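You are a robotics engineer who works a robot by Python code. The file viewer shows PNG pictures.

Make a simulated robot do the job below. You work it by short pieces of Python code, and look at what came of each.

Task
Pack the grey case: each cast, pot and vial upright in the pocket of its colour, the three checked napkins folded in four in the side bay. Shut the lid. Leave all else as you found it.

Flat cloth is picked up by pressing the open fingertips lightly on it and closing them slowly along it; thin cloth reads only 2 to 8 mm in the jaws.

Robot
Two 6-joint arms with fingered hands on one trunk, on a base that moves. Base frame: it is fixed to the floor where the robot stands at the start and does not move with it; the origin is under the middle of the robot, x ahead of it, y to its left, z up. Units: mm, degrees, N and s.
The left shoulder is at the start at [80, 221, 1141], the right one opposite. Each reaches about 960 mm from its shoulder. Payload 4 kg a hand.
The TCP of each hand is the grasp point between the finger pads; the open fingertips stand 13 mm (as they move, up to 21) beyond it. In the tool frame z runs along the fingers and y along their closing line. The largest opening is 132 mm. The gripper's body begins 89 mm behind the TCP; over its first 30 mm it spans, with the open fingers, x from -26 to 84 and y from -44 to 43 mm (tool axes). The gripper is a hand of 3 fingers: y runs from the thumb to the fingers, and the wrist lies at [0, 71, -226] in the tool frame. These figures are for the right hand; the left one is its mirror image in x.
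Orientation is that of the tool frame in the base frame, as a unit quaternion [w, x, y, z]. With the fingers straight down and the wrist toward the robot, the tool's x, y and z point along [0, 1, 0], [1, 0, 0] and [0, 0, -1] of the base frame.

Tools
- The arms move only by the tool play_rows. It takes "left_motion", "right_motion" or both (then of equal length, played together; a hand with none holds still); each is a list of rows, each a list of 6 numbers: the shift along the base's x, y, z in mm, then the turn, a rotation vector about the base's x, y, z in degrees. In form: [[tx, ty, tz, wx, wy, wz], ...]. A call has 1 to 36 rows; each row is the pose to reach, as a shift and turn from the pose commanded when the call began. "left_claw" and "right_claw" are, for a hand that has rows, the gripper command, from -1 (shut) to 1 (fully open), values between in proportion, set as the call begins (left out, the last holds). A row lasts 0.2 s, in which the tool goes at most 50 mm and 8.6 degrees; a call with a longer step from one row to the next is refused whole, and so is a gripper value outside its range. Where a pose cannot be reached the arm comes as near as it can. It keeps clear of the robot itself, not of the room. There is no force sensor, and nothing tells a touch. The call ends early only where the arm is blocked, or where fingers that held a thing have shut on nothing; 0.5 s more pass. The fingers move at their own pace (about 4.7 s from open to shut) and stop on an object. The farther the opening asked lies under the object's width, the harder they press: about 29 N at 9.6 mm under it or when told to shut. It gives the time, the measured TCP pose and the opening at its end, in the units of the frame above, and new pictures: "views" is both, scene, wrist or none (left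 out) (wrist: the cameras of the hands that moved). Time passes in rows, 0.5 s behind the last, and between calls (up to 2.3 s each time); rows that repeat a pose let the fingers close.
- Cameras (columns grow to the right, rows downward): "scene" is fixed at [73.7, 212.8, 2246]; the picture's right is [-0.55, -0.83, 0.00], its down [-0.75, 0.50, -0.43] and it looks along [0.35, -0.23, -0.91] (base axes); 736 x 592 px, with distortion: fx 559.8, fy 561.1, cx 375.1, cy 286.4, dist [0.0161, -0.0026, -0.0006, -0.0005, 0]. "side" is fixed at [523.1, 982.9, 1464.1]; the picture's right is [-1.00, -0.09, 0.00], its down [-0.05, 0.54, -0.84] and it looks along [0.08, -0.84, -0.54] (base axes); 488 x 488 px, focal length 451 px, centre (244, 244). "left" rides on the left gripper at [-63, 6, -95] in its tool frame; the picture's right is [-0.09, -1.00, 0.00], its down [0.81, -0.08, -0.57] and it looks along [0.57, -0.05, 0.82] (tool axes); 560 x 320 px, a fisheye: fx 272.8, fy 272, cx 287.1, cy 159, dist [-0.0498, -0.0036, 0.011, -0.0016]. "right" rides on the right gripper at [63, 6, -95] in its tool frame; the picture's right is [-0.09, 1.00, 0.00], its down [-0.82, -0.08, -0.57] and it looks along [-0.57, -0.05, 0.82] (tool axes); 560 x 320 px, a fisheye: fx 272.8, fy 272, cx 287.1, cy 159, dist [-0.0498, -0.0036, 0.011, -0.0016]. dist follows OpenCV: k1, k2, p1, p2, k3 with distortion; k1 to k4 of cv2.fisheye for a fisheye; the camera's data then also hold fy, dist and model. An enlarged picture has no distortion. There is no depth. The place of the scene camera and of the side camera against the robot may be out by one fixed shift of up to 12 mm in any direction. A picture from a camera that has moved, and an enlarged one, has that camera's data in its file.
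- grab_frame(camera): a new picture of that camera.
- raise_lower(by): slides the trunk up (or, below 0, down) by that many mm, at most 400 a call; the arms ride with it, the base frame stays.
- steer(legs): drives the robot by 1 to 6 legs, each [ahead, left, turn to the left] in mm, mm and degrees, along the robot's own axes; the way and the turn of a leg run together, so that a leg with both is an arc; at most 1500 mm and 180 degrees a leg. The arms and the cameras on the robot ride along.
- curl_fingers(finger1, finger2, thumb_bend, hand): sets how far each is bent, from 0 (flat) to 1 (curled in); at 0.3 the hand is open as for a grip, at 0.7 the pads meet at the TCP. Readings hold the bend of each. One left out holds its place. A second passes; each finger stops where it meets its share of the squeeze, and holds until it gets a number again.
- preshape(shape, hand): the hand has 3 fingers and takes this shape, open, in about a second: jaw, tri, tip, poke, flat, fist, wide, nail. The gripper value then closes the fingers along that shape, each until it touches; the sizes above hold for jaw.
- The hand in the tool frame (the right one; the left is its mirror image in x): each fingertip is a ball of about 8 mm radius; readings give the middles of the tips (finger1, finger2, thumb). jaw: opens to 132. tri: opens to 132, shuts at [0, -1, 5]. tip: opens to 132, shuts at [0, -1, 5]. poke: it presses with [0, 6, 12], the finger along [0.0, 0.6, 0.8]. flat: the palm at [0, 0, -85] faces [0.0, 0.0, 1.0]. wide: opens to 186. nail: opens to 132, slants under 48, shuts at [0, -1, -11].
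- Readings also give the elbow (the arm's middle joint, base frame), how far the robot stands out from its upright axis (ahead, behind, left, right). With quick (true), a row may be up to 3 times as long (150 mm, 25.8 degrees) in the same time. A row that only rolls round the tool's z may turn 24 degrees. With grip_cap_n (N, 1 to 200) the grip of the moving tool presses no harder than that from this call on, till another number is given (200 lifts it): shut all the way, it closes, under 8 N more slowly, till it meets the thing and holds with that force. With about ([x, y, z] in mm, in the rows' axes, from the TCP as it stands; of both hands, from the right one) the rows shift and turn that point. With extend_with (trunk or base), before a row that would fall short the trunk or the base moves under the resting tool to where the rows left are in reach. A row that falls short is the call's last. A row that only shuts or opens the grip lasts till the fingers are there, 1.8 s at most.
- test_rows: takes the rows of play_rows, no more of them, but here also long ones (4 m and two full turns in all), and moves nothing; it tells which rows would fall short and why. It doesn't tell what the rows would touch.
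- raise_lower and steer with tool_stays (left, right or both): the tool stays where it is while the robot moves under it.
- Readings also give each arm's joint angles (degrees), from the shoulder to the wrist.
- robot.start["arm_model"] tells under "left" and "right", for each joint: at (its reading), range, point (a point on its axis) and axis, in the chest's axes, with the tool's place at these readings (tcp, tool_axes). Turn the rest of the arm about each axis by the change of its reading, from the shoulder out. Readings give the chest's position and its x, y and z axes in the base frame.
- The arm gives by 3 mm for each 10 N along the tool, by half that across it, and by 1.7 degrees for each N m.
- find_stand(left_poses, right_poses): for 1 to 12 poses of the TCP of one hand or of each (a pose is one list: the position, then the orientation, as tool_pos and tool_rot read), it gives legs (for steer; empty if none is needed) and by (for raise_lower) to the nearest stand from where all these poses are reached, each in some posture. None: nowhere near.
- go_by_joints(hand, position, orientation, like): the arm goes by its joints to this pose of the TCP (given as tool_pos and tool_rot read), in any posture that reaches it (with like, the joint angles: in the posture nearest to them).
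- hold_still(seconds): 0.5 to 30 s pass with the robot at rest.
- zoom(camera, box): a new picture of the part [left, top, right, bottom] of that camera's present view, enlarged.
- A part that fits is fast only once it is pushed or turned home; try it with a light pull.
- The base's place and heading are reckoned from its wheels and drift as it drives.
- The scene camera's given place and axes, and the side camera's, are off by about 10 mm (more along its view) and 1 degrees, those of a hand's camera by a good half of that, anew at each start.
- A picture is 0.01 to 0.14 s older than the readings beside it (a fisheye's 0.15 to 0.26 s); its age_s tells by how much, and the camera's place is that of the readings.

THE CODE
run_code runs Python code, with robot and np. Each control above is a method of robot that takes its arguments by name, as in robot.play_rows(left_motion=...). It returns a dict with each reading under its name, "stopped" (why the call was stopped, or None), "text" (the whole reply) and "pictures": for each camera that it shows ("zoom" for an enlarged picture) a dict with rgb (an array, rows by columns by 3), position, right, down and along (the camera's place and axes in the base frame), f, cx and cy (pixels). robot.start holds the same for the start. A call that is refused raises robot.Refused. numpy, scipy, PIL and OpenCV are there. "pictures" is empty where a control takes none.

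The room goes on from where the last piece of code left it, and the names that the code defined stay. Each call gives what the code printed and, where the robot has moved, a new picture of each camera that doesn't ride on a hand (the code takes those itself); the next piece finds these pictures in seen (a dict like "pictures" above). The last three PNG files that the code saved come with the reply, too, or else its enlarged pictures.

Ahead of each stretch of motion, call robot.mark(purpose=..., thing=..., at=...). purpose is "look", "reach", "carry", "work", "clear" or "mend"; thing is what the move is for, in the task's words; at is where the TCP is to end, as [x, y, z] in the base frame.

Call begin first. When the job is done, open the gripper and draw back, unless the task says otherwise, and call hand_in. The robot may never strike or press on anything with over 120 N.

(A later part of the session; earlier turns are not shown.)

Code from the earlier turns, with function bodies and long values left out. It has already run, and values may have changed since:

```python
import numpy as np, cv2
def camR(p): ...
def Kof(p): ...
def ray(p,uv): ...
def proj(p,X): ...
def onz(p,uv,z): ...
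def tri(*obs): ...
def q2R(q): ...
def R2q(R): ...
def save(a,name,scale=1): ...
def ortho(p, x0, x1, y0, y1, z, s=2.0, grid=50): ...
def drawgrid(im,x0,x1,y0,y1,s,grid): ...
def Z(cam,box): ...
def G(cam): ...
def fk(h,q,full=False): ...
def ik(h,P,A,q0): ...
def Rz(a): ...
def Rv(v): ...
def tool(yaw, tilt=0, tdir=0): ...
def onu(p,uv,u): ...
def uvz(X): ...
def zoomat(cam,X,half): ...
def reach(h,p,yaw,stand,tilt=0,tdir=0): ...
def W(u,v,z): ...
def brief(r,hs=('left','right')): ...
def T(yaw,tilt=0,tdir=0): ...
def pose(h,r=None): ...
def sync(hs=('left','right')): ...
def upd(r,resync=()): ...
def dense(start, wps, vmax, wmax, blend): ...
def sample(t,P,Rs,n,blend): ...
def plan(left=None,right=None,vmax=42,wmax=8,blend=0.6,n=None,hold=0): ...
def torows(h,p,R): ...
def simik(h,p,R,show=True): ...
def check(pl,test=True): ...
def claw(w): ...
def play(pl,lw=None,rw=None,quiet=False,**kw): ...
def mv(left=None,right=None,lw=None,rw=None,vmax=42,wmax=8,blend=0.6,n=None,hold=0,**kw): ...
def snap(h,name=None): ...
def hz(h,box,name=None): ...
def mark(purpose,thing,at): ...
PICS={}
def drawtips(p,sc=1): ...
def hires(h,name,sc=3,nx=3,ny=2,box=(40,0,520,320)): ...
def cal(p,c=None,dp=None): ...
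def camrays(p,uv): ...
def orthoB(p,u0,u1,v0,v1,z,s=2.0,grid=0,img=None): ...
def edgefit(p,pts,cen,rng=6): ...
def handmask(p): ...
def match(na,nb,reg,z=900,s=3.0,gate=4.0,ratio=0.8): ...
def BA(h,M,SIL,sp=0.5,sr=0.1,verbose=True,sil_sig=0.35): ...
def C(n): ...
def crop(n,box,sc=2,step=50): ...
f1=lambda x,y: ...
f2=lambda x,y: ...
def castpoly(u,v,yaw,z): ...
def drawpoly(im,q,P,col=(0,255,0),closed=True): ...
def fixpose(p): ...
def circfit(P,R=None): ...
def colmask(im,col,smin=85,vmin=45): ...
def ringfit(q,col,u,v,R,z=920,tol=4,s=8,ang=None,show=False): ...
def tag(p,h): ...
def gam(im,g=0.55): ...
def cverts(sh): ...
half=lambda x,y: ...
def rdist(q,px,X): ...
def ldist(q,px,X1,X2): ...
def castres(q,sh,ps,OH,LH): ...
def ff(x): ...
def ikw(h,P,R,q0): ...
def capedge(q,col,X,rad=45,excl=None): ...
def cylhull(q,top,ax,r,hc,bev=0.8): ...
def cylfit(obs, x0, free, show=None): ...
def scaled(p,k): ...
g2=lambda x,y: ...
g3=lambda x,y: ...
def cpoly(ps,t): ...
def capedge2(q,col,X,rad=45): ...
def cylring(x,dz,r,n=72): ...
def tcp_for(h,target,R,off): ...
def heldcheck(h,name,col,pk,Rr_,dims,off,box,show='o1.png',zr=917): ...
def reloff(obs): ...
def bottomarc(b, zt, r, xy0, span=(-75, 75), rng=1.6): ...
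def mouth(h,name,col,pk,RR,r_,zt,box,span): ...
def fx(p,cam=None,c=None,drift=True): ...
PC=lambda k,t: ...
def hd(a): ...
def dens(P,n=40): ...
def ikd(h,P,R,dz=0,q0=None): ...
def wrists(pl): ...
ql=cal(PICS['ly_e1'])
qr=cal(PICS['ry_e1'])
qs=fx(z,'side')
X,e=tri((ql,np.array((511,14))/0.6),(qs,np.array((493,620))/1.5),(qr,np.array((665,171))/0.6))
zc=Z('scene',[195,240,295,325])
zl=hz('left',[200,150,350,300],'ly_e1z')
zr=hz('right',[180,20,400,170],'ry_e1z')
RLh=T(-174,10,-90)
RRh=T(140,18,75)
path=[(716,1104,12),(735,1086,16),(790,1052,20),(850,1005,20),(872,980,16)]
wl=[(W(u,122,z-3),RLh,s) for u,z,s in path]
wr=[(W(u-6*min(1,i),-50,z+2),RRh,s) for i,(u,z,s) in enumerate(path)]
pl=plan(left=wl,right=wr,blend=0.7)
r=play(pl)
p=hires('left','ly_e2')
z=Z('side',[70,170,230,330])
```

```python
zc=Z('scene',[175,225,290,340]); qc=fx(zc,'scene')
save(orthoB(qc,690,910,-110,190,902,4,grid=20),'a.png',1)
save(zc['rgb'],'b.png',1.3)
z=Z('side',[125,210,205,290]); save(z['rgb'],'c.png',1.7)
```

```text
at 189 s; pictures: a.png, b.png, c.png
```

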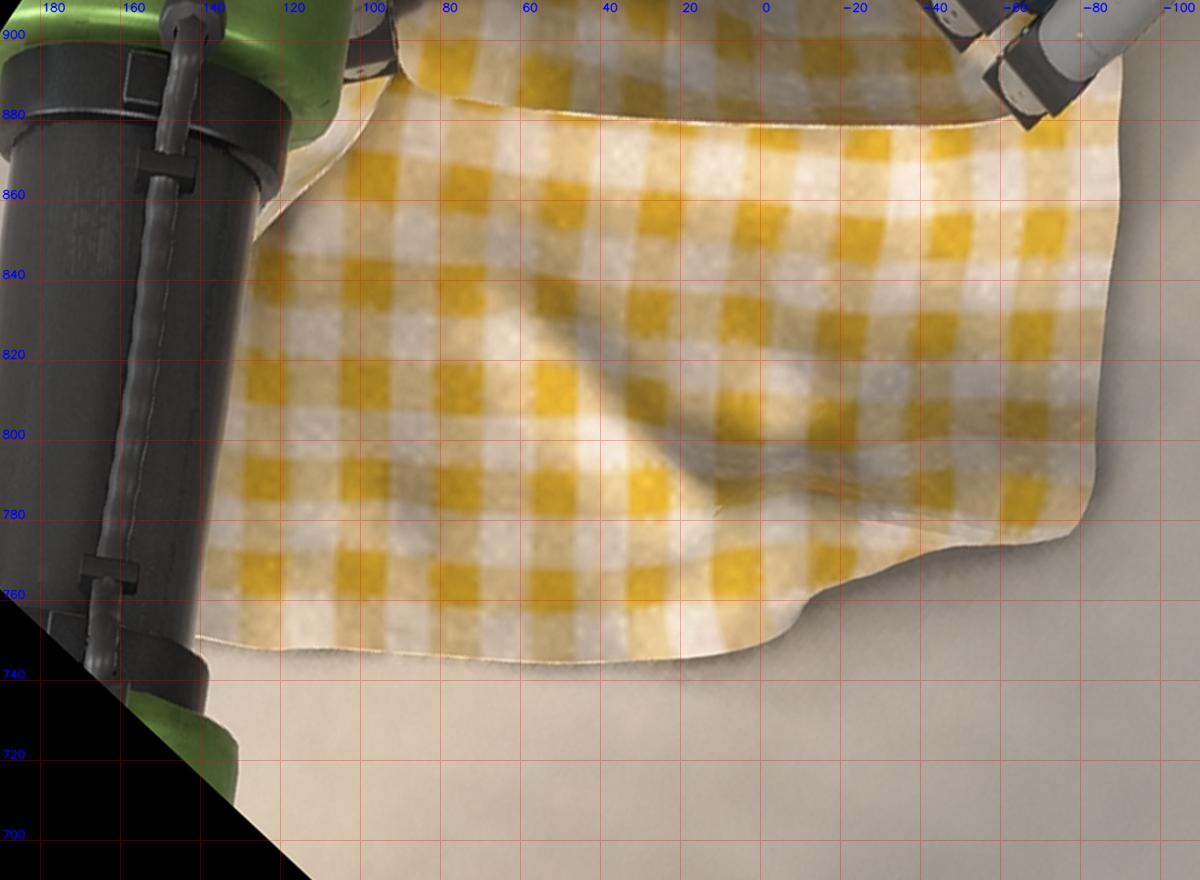

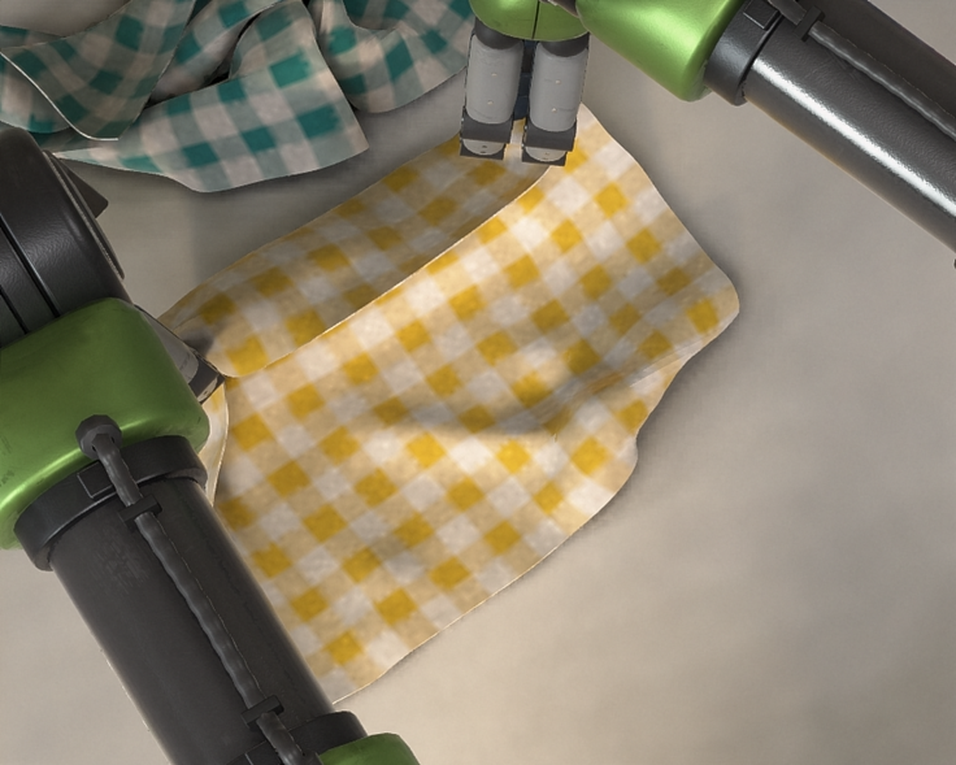

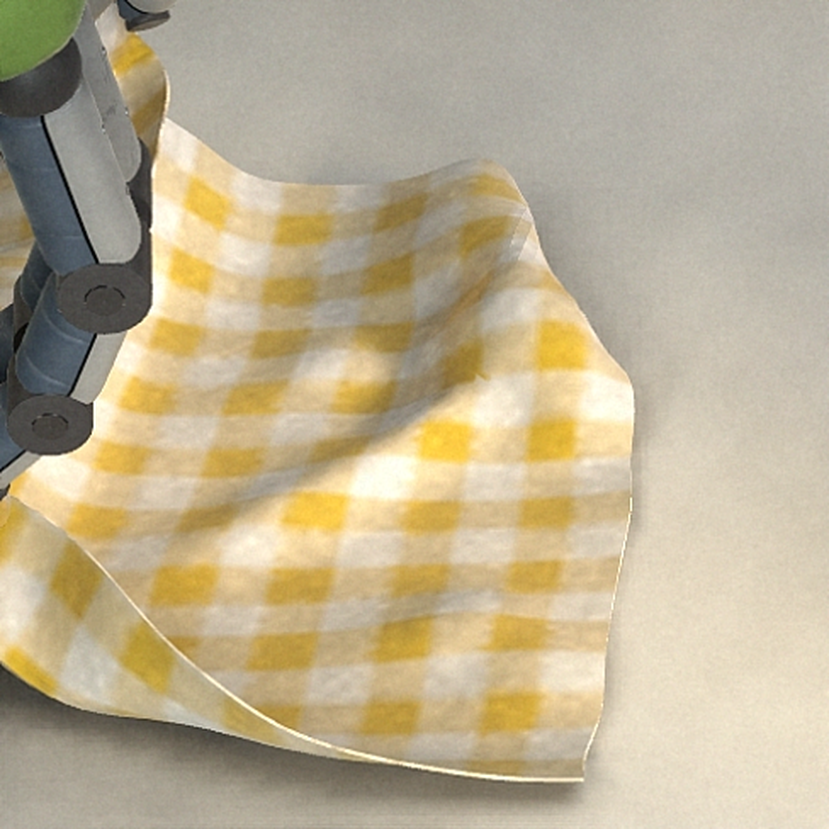

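```python
wl=[(W(912,124,984),RLh,12)]
wr=[(W(912,-49,992),RRh,12)]
pl=plan(left=wl,right=wr,blend=0.5); check(pl)
r=play(pl)
zc=Z('scene',[165,215,290,335]); qc=fx(zc,'scene')
save(orthoB(qc,720,960,-110,190,902,3.5,grid=20),'a.png',1)
z=Z('side',[85,200,205,300]); save(z['rgb'],'c.png',1.7)
```

```text
left rows 4 maxerr 0 at 3 min [  -9.   32.    0.   62.   -2.  -62. -162.] max [  -8.   37.    0.   70.   -1.  -59. -162.] end [  -8.   37.    0.   62.   -1.  -59. -162.]
right rows 4 maxerr 0 at 3 min [ -13.   31.    0.   62.  -18.  -72. -120.] max [ -12.   38.    0.   72.  -18.  -69. -120.] end [ -12.   38.    0.   62.  -18.  -69. -120.]
every row is in reach
left fingertips at the last pose, as now bent (base frame): [[871.0, 280.0, 977.0], [876.0, 257.0, 981.0], [883.0, 271.0, 980.0]]
right fingertips at the last pose, as now bent (base frame): [[896.0, 94.0, 984.0], [908.0, 114.0, 991.0], [912.0, 98.0, 987.0]]
t 190.2 stopped None base [157.4, 41.5, 9.9] chest z 1466.7
  left uvz [911.2 123.8 983.5] yaw -174.1 tilt 10.1 w 0.0 q [  -8.   37.    0.   63.   -1.  -60. -162.]
  right uvz [911.3 -49.4 992.1] yaw 140.9 tilt 17.8 w 0.0 q [ -12.   37.    0.   64.  -18.  -70. -120.]
  off cmd left [-0.8 -0.2 -0.5] 0.15 deg
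  off cmd right [-0.7 -0.4  0.1] 0.24 deg
at 190 s; pictures: scene, side, a.png, c.png
```

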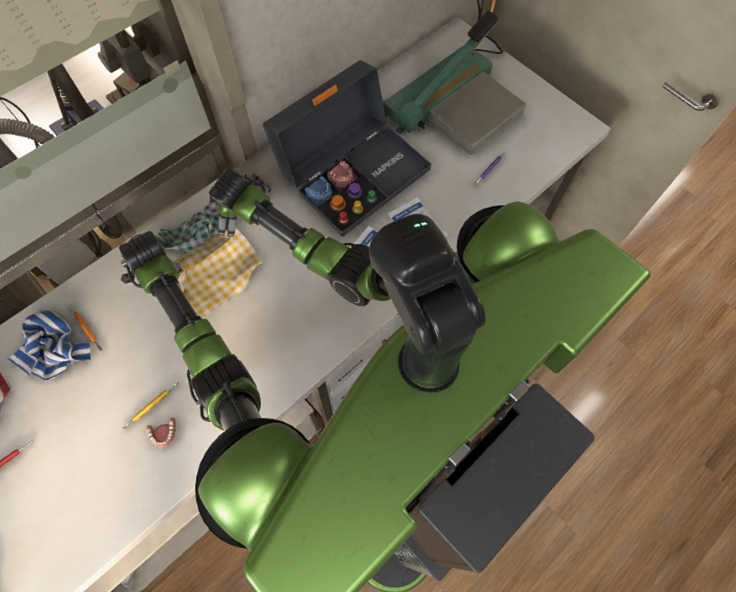

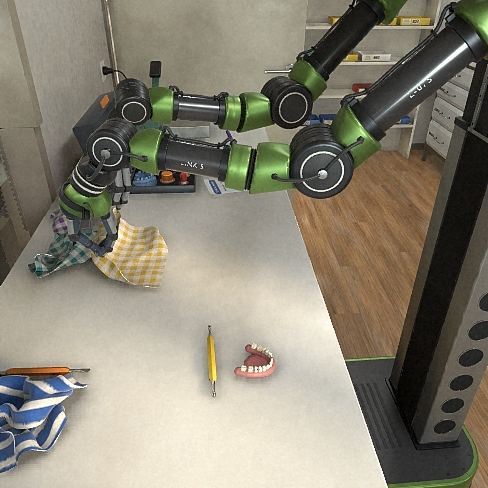

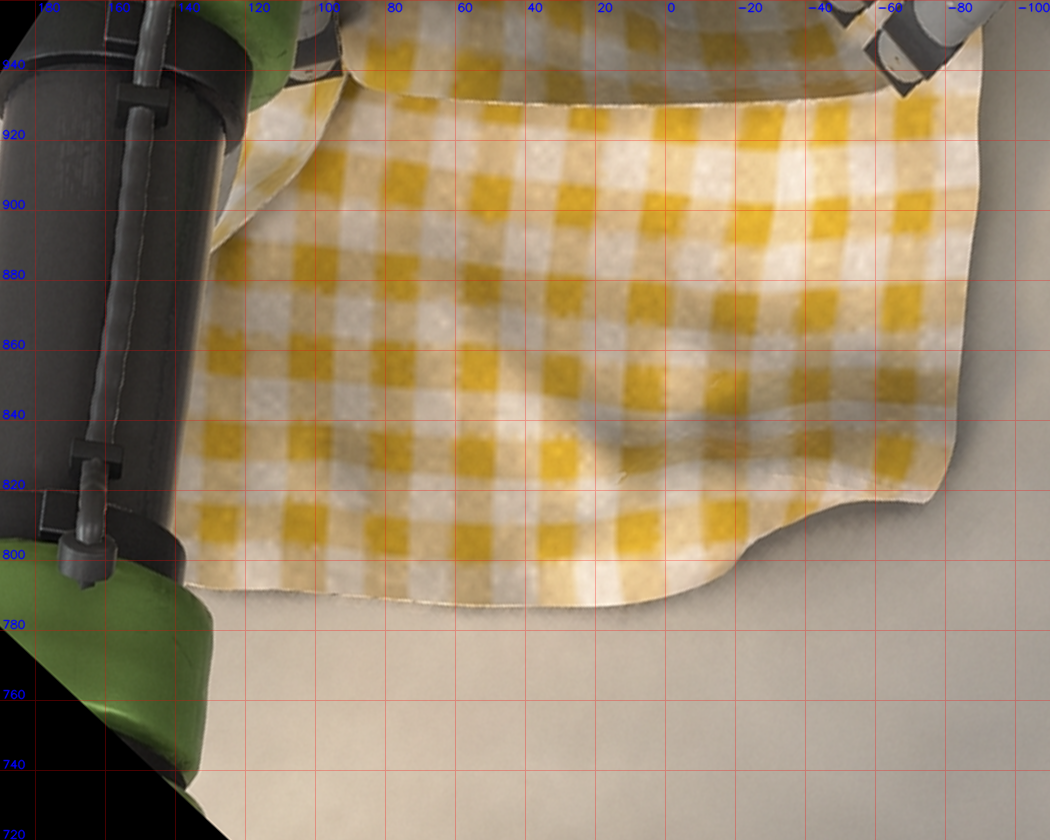

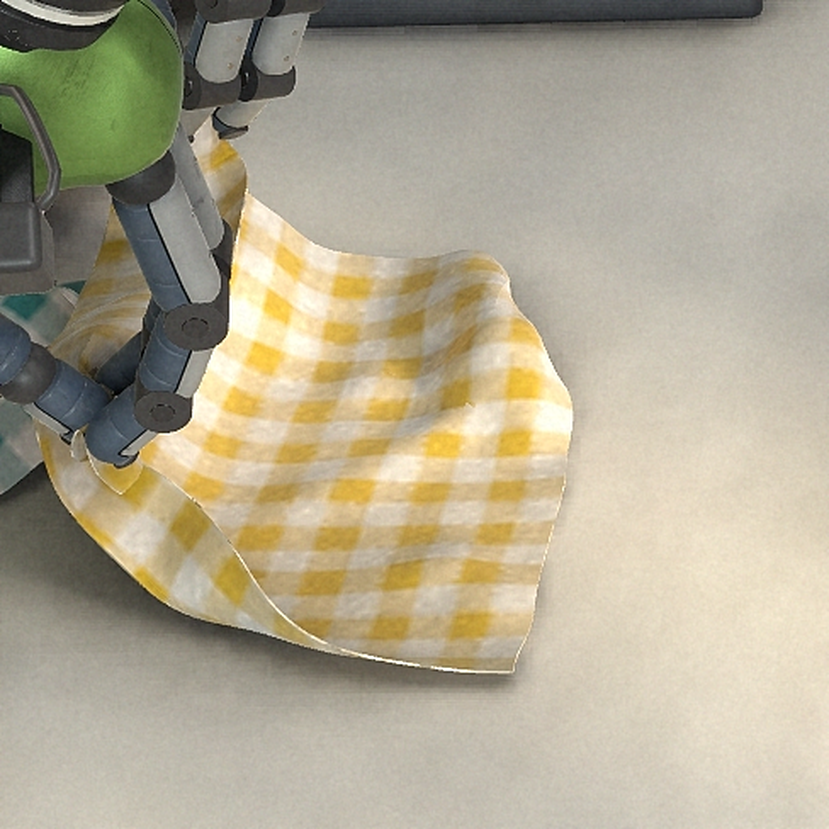

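```python
zc=Z('scene',[225,240,275,290]); save(zc['rgb'],'a.png',1.3)
z=Z('side',[135,220,175,260]); save(z['rgb'],'b.png',1.7)
save(gam(PICS['ry_e1z']['rgb'],1.2)[100:260,30:250],'c.png',4)
```

```text
at 190 s; pictures: a.png, b.png, c.png
```

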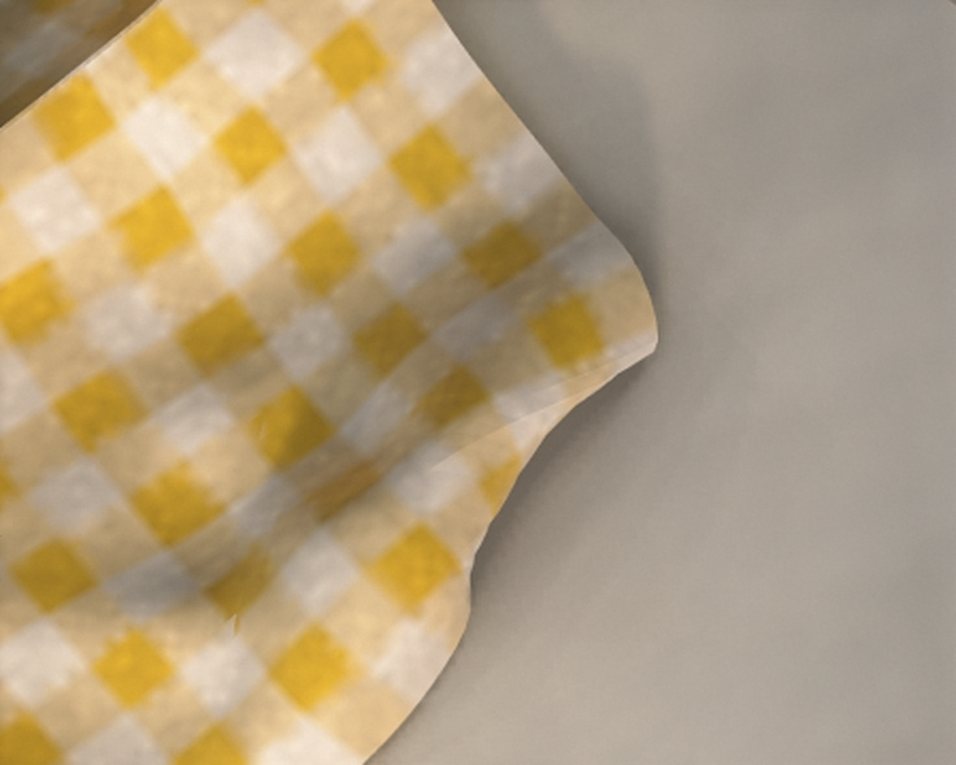

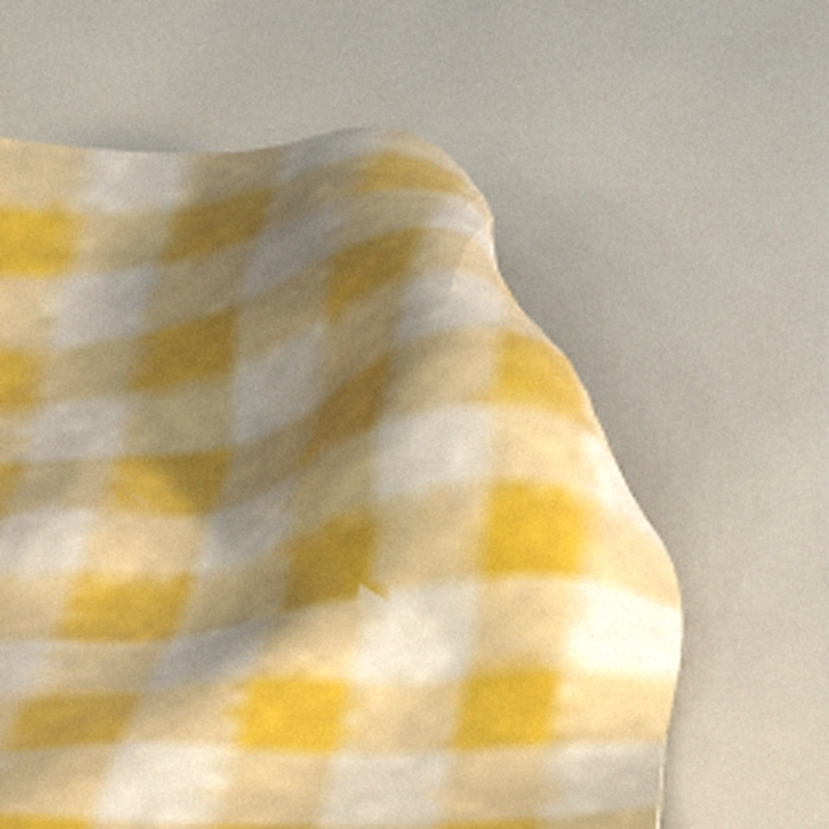

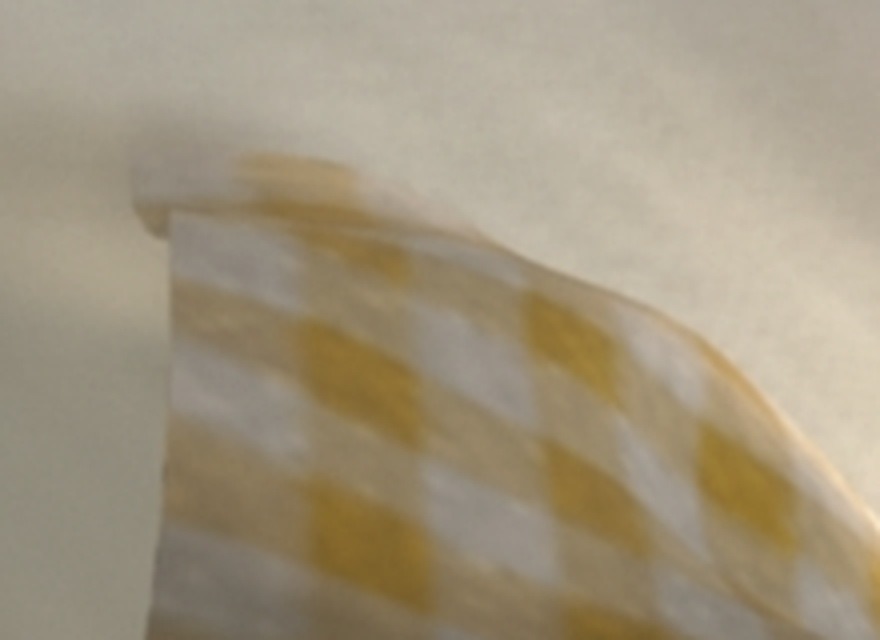

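```python
RRh2=T(146,18,70)
wl=[(W(850,124,1060),RLh,30),(W(800,122,1150),RLh,30),(W(690,112,1150),RLh,26)]
wr=[(W(850,-49,1066),RRh,30),(W(800,-51,1160),RRh2,30),(W(680,-61,1160),T(154,18,60),26)]
pl=plan(left=wl,right=wr,blend=0.7); check(pl); print(wrists(pl))
```

```text
left rows 12 maxerr 0 at 11 min [ -15.   18.    0.   70.   -6. -104. -162.] max [  -9.   34.    0.  126.   -2.  -65. -159.] end [ -15.   18.    0.  126.   -6. -104. -159.]
right rows 12 maxerr 0 at 5 min [ -18.   14.    0.   71.  -18. -104. -140.] max [ -12.   35.    0.  132.  -17.  -75. -121.] end [ -18.   14.    0.  132.  -18. -104. -140.]
every row is in reach
left fingertips at the last pose, as now bent (base frame): [[654.0, 232.0, 1143.0], [659.0, 209.0, 1147.0], [666.0, 223.0, 1146.0]]
right fingertips at the last pose, as now bent (base frame): [[672.0, 42.0, 1151.0], [678.0, 64.0, 1158.0], [686.0, 50.0, 1156.0]]
[228. 228. 229. 229. 230. 231. 232. 233. 234. 235. 236. 237.]
at 190 s; pictures: scene, side
```

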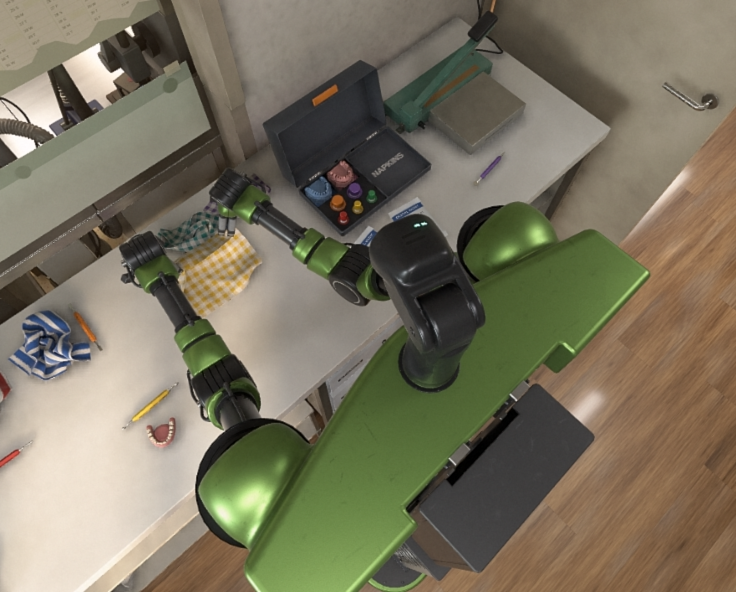

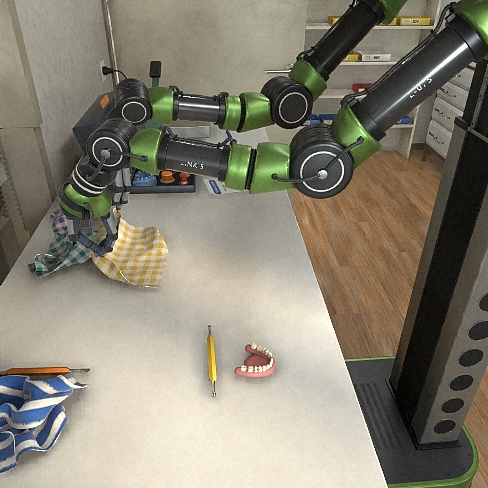

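```python
RRh2=T(142,18,75)
wr=[(W(850,-49,1066),RRh,30),(W(800,-51,1160),RRh2,30),(W(680,-61,1160),RRh2,26)]
pl=plan(left=wl,right=wr,blend=0.7); o=simik('right',*pl['right'])
if o[:,7].max()<1 and o[:,5].min()>-114.5:
    mark('mend','yellow checked napkin, tucked corner',wr[-1][0])
    r=play(pl)
    p=hires('right','ry_e3'); save(p['rgb'],'a.png',0.7)
    z=Z('side',[120,130,280,290]); save(z['rgb'],'b.png',1.6)
    zc=Z('scene',[195,235,310,335]); save(zc['rgb'],'c.png',1.2)
```

```text
right rows 12 maxerr 0 at 7 min [ -18.   18.    0.   71.  -21. -113. -132.] max [ -12.   35.    0.  128.  -17.  -75. -121.] end [ -18.   18.    0.  128.  -21. -113. -132.]
t 193.2 stopped None base [157.4, 41.5, 9.9] chest z 1466.8
  left uvz [ 688.9  112.  1150.6] yaw -174.1 tilt 10.1 w 0.0 q [ -15.   18.    0.  126.   -6. -104. -159.]
  right uvz [ 679.7  -61.2 1160.8] yaw 142.9 tilt 18.0 w 0.0 q [ -18.   18.    0.  128.  -21. -113. -132.]
  off cmd left [-1.1 -0.   0.6] 0.07 deg
  off cmd right [-0.3 -0.2  0.8] 0.12 deg
at 195 s; pictures: scene, side, a.png, b.png, c.png
```

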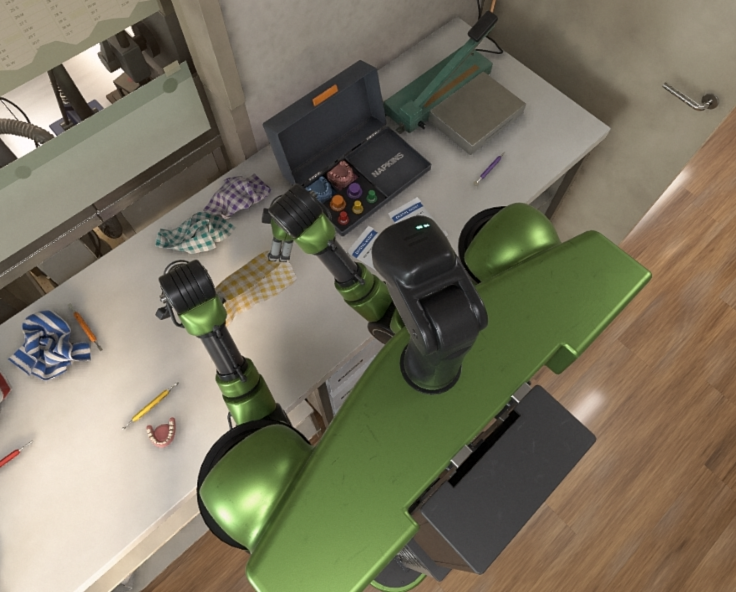

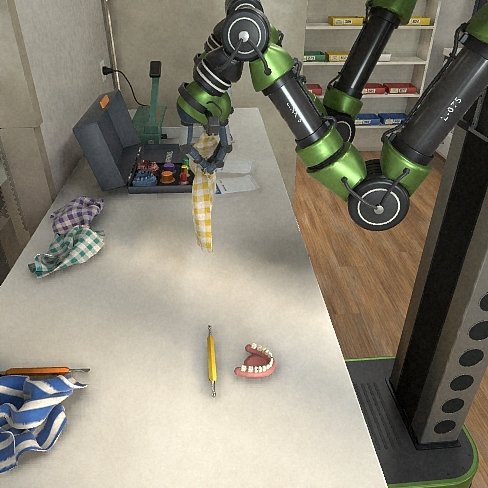

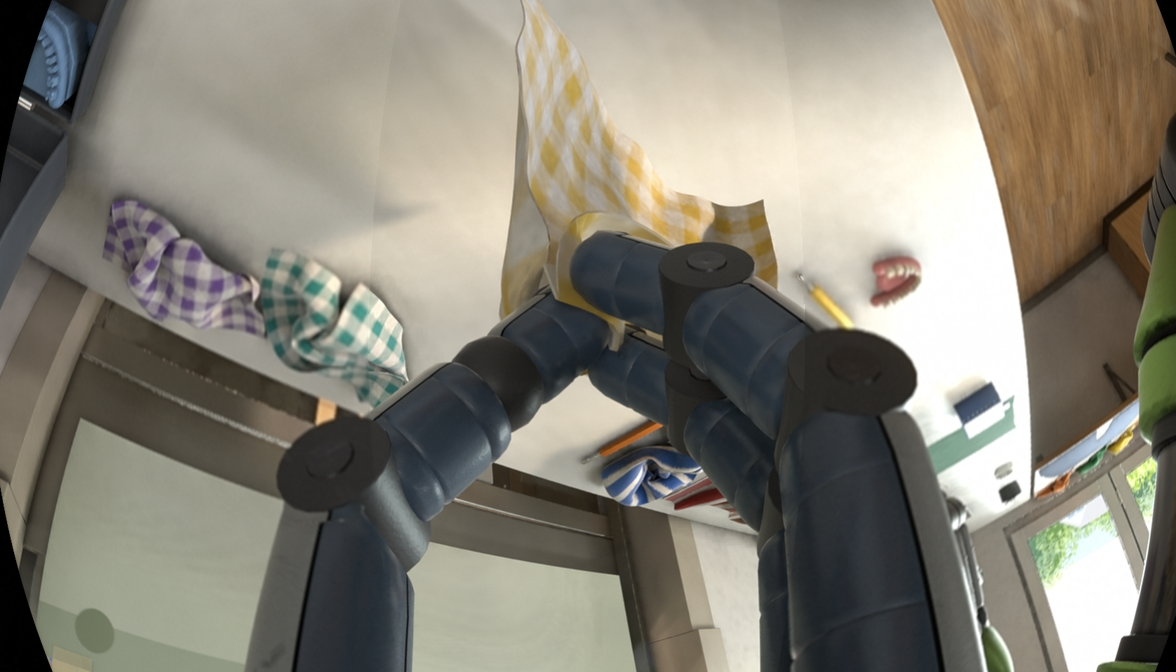

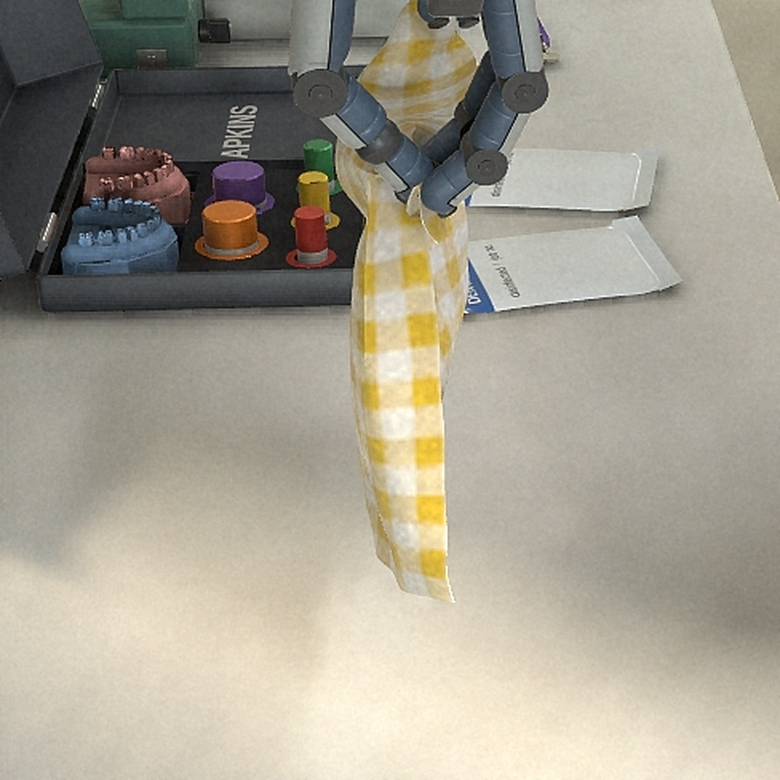

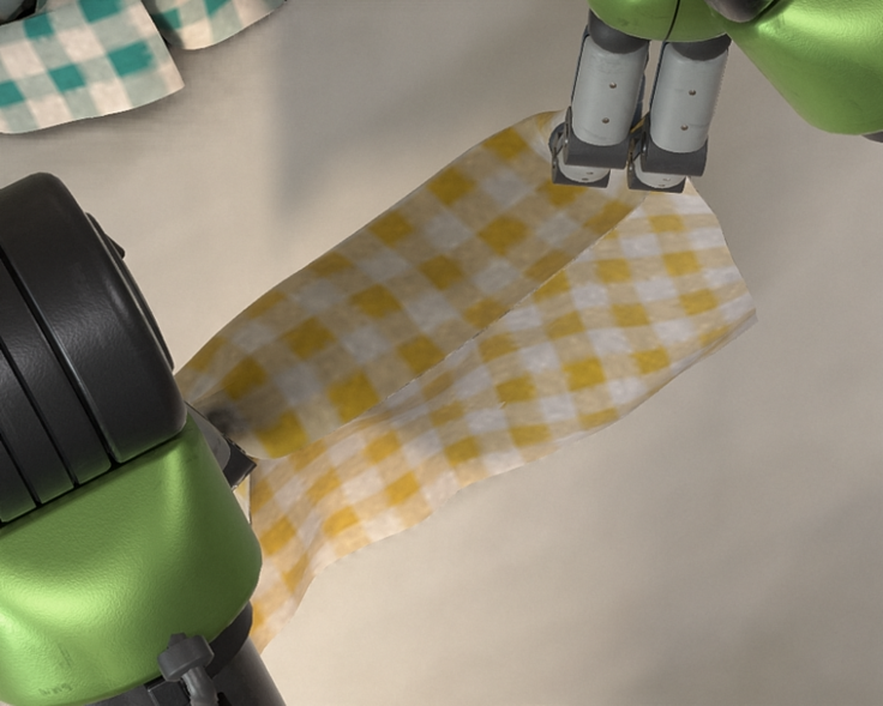

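```python
zr=hz('right',[210,0,300,90],'ry_e3z'); save(gam(zr['rgb'],1.1),'a.png',1.4)
zc2=Z('scene',[265,250,305,290]); save(zc2['rgb'],'b.png',1.1)
qr=cal(PICS['ry_e3']); qs=fx(z,'side'); qc=fx(zc,'scene')
X,e=tri((qs,np.array((455,602))/1.6),(qr,np.array((763,200))/0.7)); print('Y4',uvz(X),e)
X,e=tri((qc,np.array((756,318))/1.2),(qr,np.array((521,0))/0.7)); print('Y3',uvz(X),e)
```

```text
Y4 [674.5 128.1 960.8] [8.449000530265634, 8.44900053026562]
Y3 [ 664.2  -84.5 1013.9] [3.153216091155179, 3.153216091155243]
at 195 s; pictures: a.png, b.png
```

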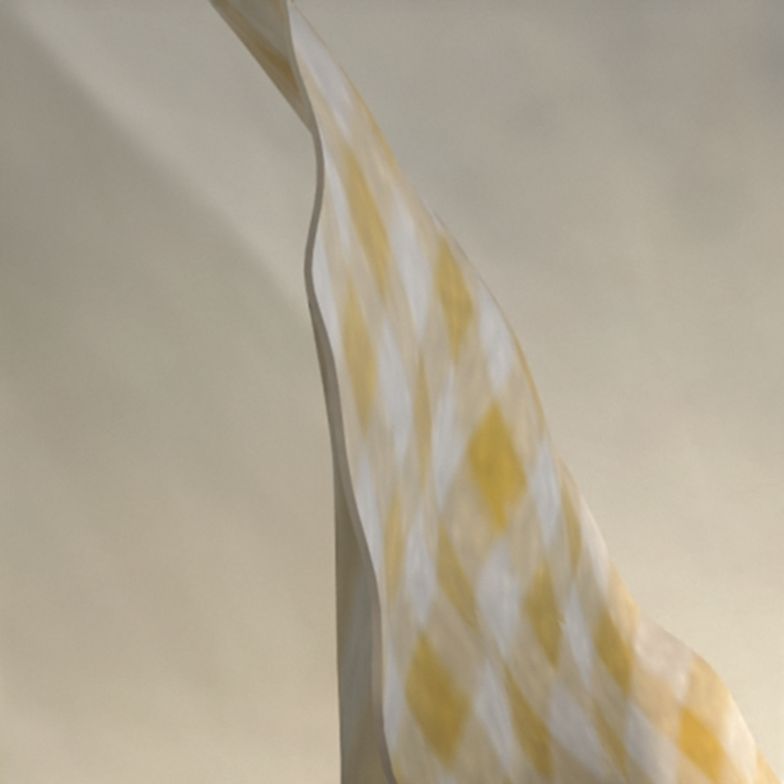

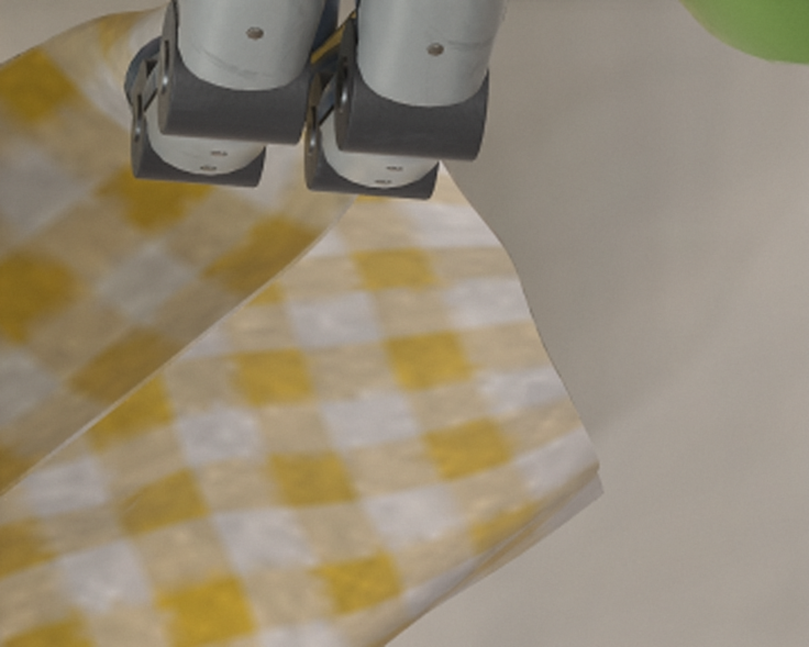

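```python
path=[(680,1100,24),(700,1088,30),(785,1062,34)]
wl=[(W(u,112,z),RLh,s) for u,z,s in path]
wr=[(W(u-3,-61,z+10),RRh2,s) for u,z,s in path]
pl=plan(left=wl,right=wr,blend=0.5); check(pl)
mark('work','yellow checked napkin, first fold',W(860,-61,995))
r=play(pl)
z=Z('side',[110,170,240,300]); save(z['rgb'],'b.png',1.6)
zc=Z('scene',[185,235,295,335]); save(zc['rgb'],'c.png',1.2)
```

```text
left rows 6 maxerr 0 at 2 min [ -15.   12.    0.  101.   -5. -100. -160.] max [ -12.   21.    0.  125.   -3.  -83. -159.] end [ -12.   21.    0.  101.   -3.  -83. -160.]
right rows 6 maxerr 0 at 0 min [ -18.   13.    0.  104.  -20. -109. -130.] max [ -14.   21.    0.  127.  -17.  -92. -127.] end [ -14.   21.    0.  104.  -17.  -92. -127.]
every row is in reach
left fingertips at the last pose, as now bent (base frame): [[748.0, 247.0, 1055.0], [753.0, 224.0, 1059.0], [760.0, 239.0, 1058.0]]
right fingertips at the last pose, as now bent (base frame): [[770.0, 61.0, 1064.0], [782.0, 81.0, 1071.0], [785.0, 66.0, 1067.0]]
t 196.8 stopped None base [157.4, 41.5, 9.9] chest z 1466.7
  left uvz [ 783.8  111.8 1062.1] yaw -174.1 tilt 10.1 w 0.0 q [ -12.   21.    0.  102.   -4.  -84. -160.]
  right uvz [ 781.3  -61.2 1072.6] yaw 142.8 tilt 18.1 w 0.0 q [ -14.   21.    0.  104.  -17.  -93. -127.]
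  off cmd left [-1.2 -0.2  0.1] 0.15 deg
  off cmd right [-0.7 -0.2  0.6] 0.26 deg
at 198 s; pictures: scene, side, b.png, c.png
```

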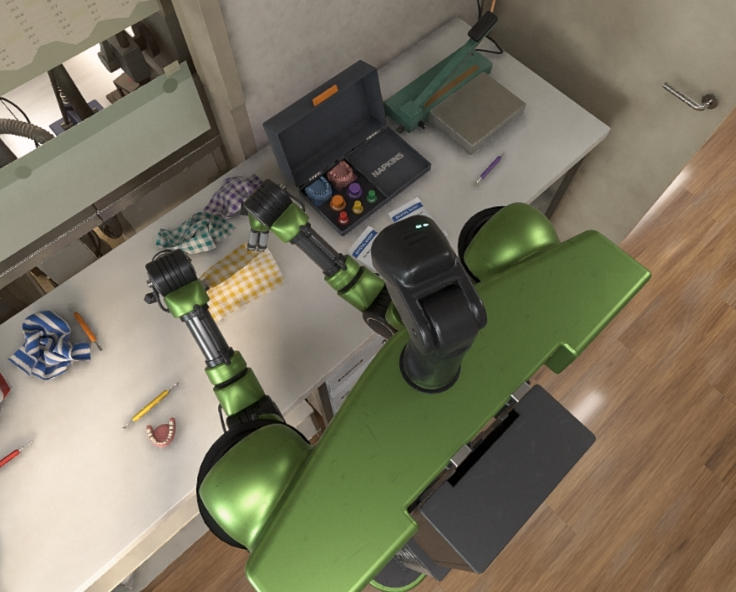

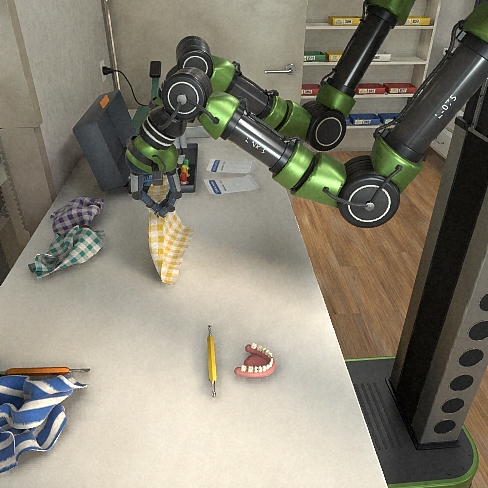

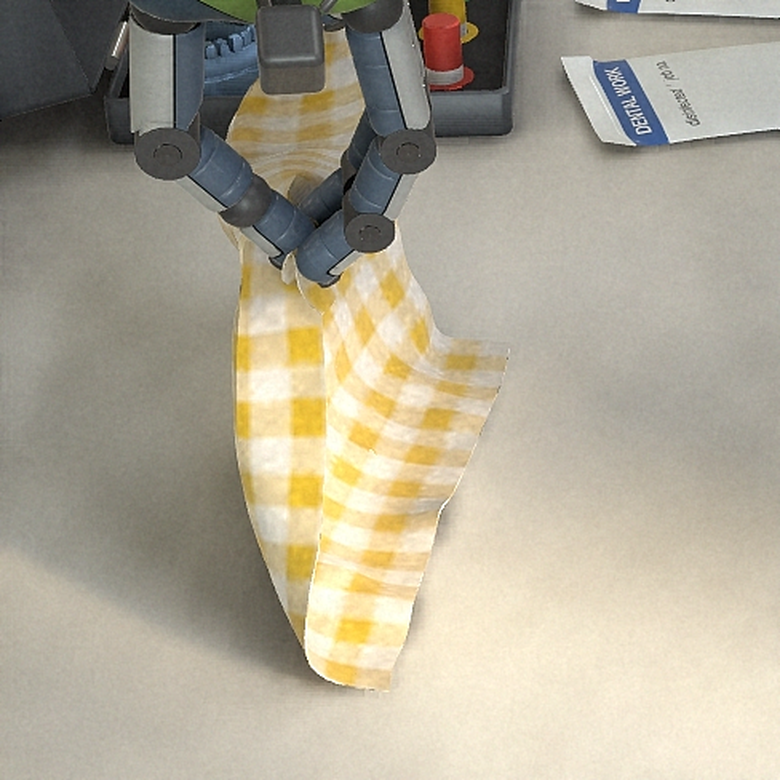

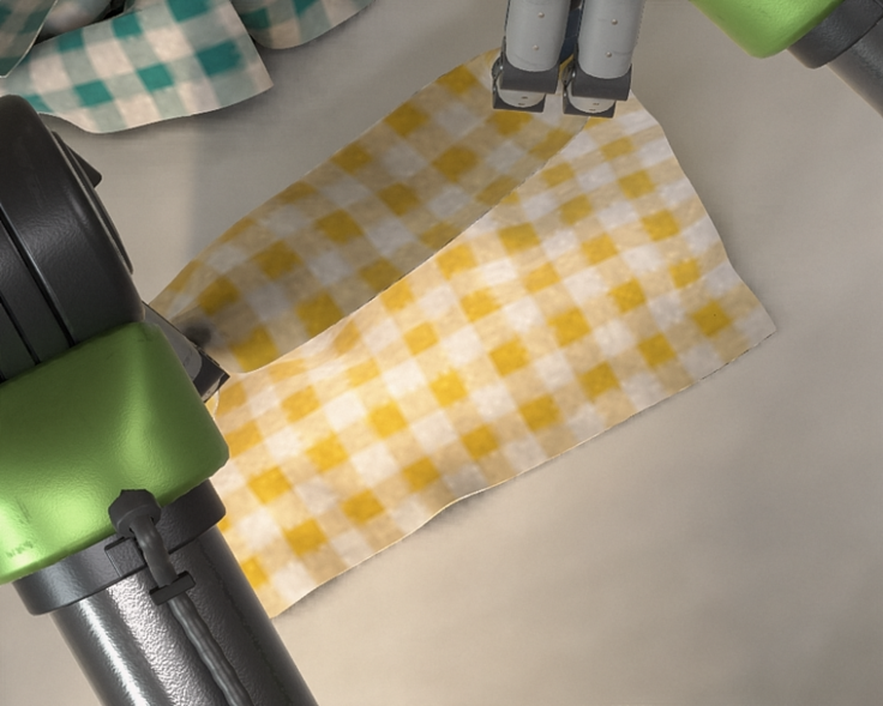

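```python
wl=[(W(830,113,1015),RLh,22),(W(852,114,982),RLh,18)]
wr=[(W(832,-60,1025),RRh2,22),(W(858,-59,992),RRh2,18)]
pl=plan(left=wl,right=wr,blend=0.5); 
r=play(pl)
zc=Z('scene',[175,225,295,345]); qc=fx(zc,'scene')
save(orthoB(qc,680,920,-120,180,902,3.5,grid=20),'a.png',1)
z=Z('side',[90,195,210,315]); save(z['rgb'],'c.png',1.7)
p=hires('left','ly_e4'); save(p['rgb'],'b.png',0.6)
```

```text
t 199.8 stopped None base [157.4, 41.5, 9.9] chest z 1466.7
  left uvz [851.  113.9 982.5] yaw -174.1 tilt 10.1 w 0.0 q [ -10.   27.    0.   79.   -3.  -66. -160.]
  right uvz [857.1 -59.3 992.5] yaw 142.9 tilt 18.0 w 0.0 q [ -12.   28.    0.   80.  -17.  -75. -124.]
  off cmd left [-1.  -0.1  0.5] 0.15 deg
  off cmd right [-0.9 -0.3  0.5] 0.14 deg
at 200 s; pictures: scene, side, a.png, c.png, b.png
```

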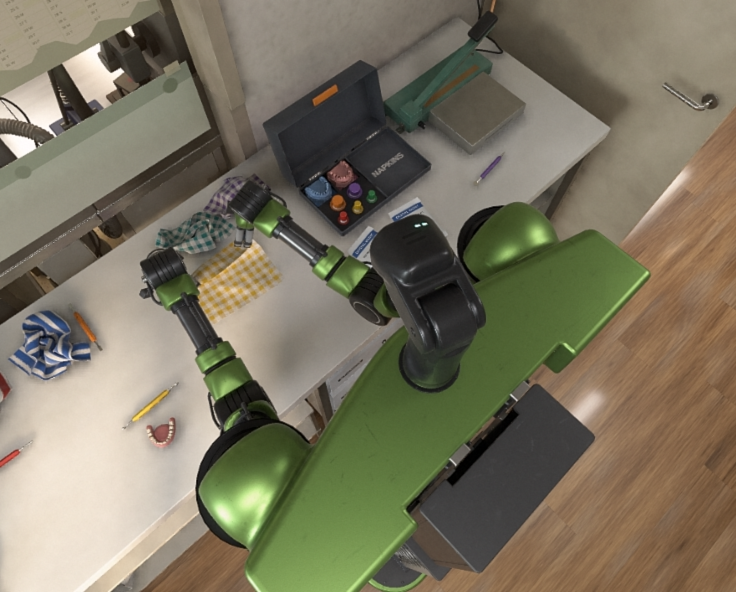

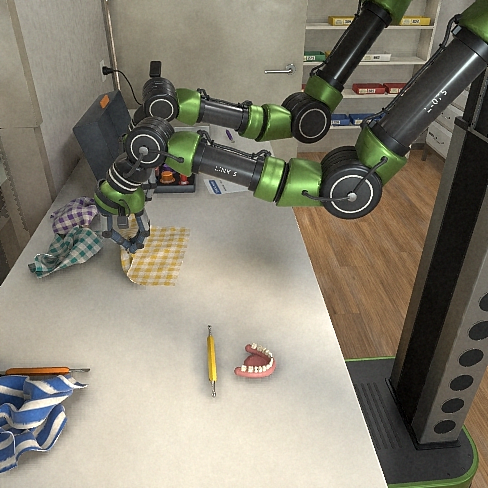

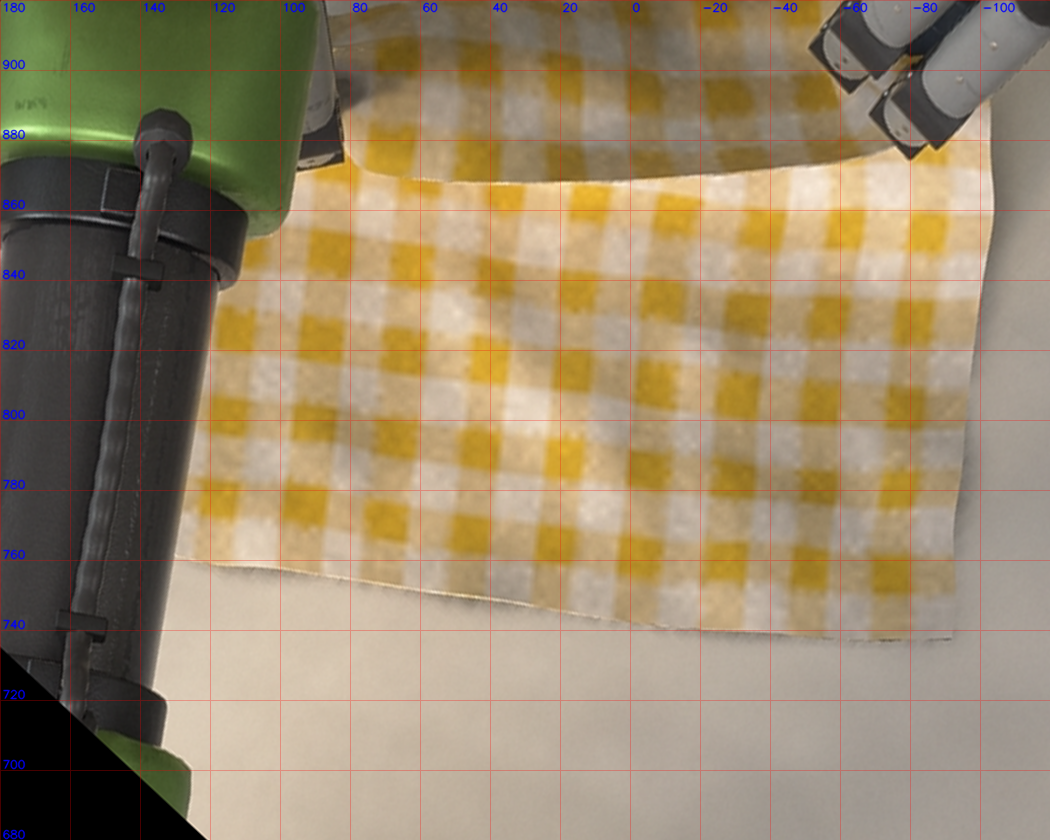

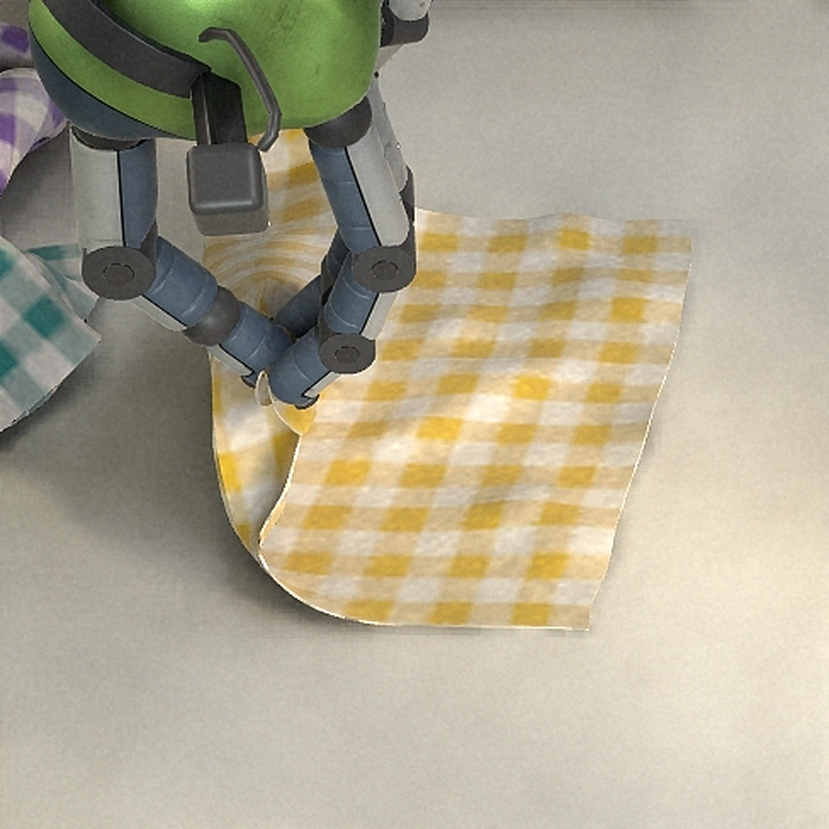

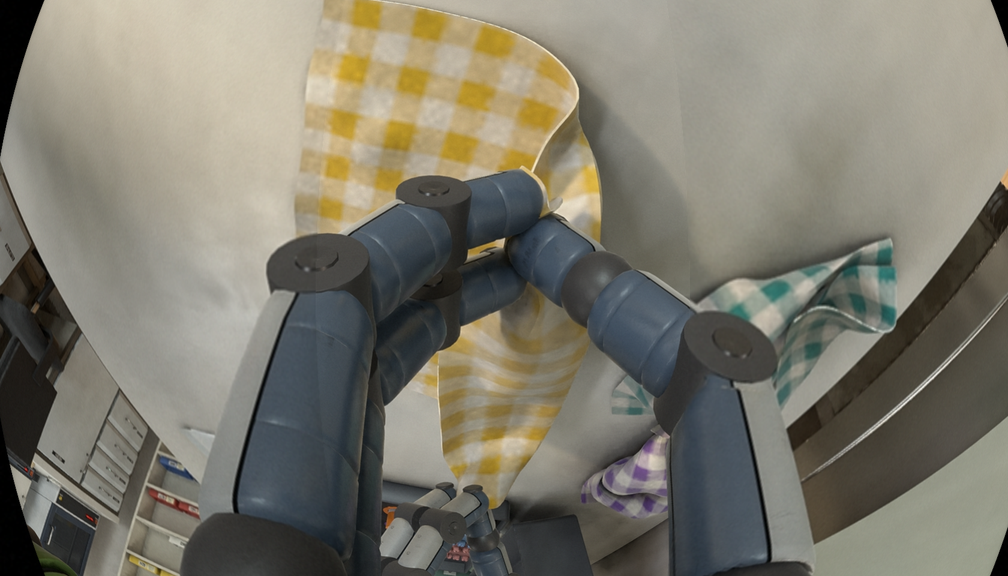

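```python
RLf=T(-180,14,-96); RRf=T(104,12,90)
wl=[(W(824,114,968),T(-177,12,-93),12),(W(799,113,936),RLf,12)]
wr=[(W(812,-59,976),T(122,16,82),12),(W(770,-59,936),RRf,12)]
pl=plan(left=wl,right=wr,blend=0.6); check(pl); print(wrists(pl)); print(np.round(np.linalg.norm(pl['left'][0]-pl['right'][0],axis=1)))
```

```text
left rows 9 maxerr 0 at 8 min [ -10.   18.    0.   80.   -2.  -66. -168.] max [  -9.   26.    0.   84.    6.  -62. -161.] end [  -9.   18.    0.   84.    6.  -62. -168.]
right rows 9 maxerr 0 at 8 min [ -17.   24.    0.   78.  -29. -100. -119.] max [-13.  27.   0.  81. -19. -78. -90.] end [ -17.   24.    0.   78.  -29. -100.  -90.]
every row is in reach
left fingertips at the last pose, as now bent (base frame): [[763.0, 251.0, 929.0], [765.0, 228.0, 933.0], [773.0, 241.0, 932.0]]
right fingertips at the last pose, as now bent (base frame): [[755.0, 68.0, 931.0], [777.0, 78.0, 932.0], [771.0, 63.0, 931.0]]
[227. 225. 223. 221. 218. 215. 212. 210. 208.]
[173. 173. 173. 173. 174. 174. 174. 174. 174.]
at 200 s; pictures: scene, side
```

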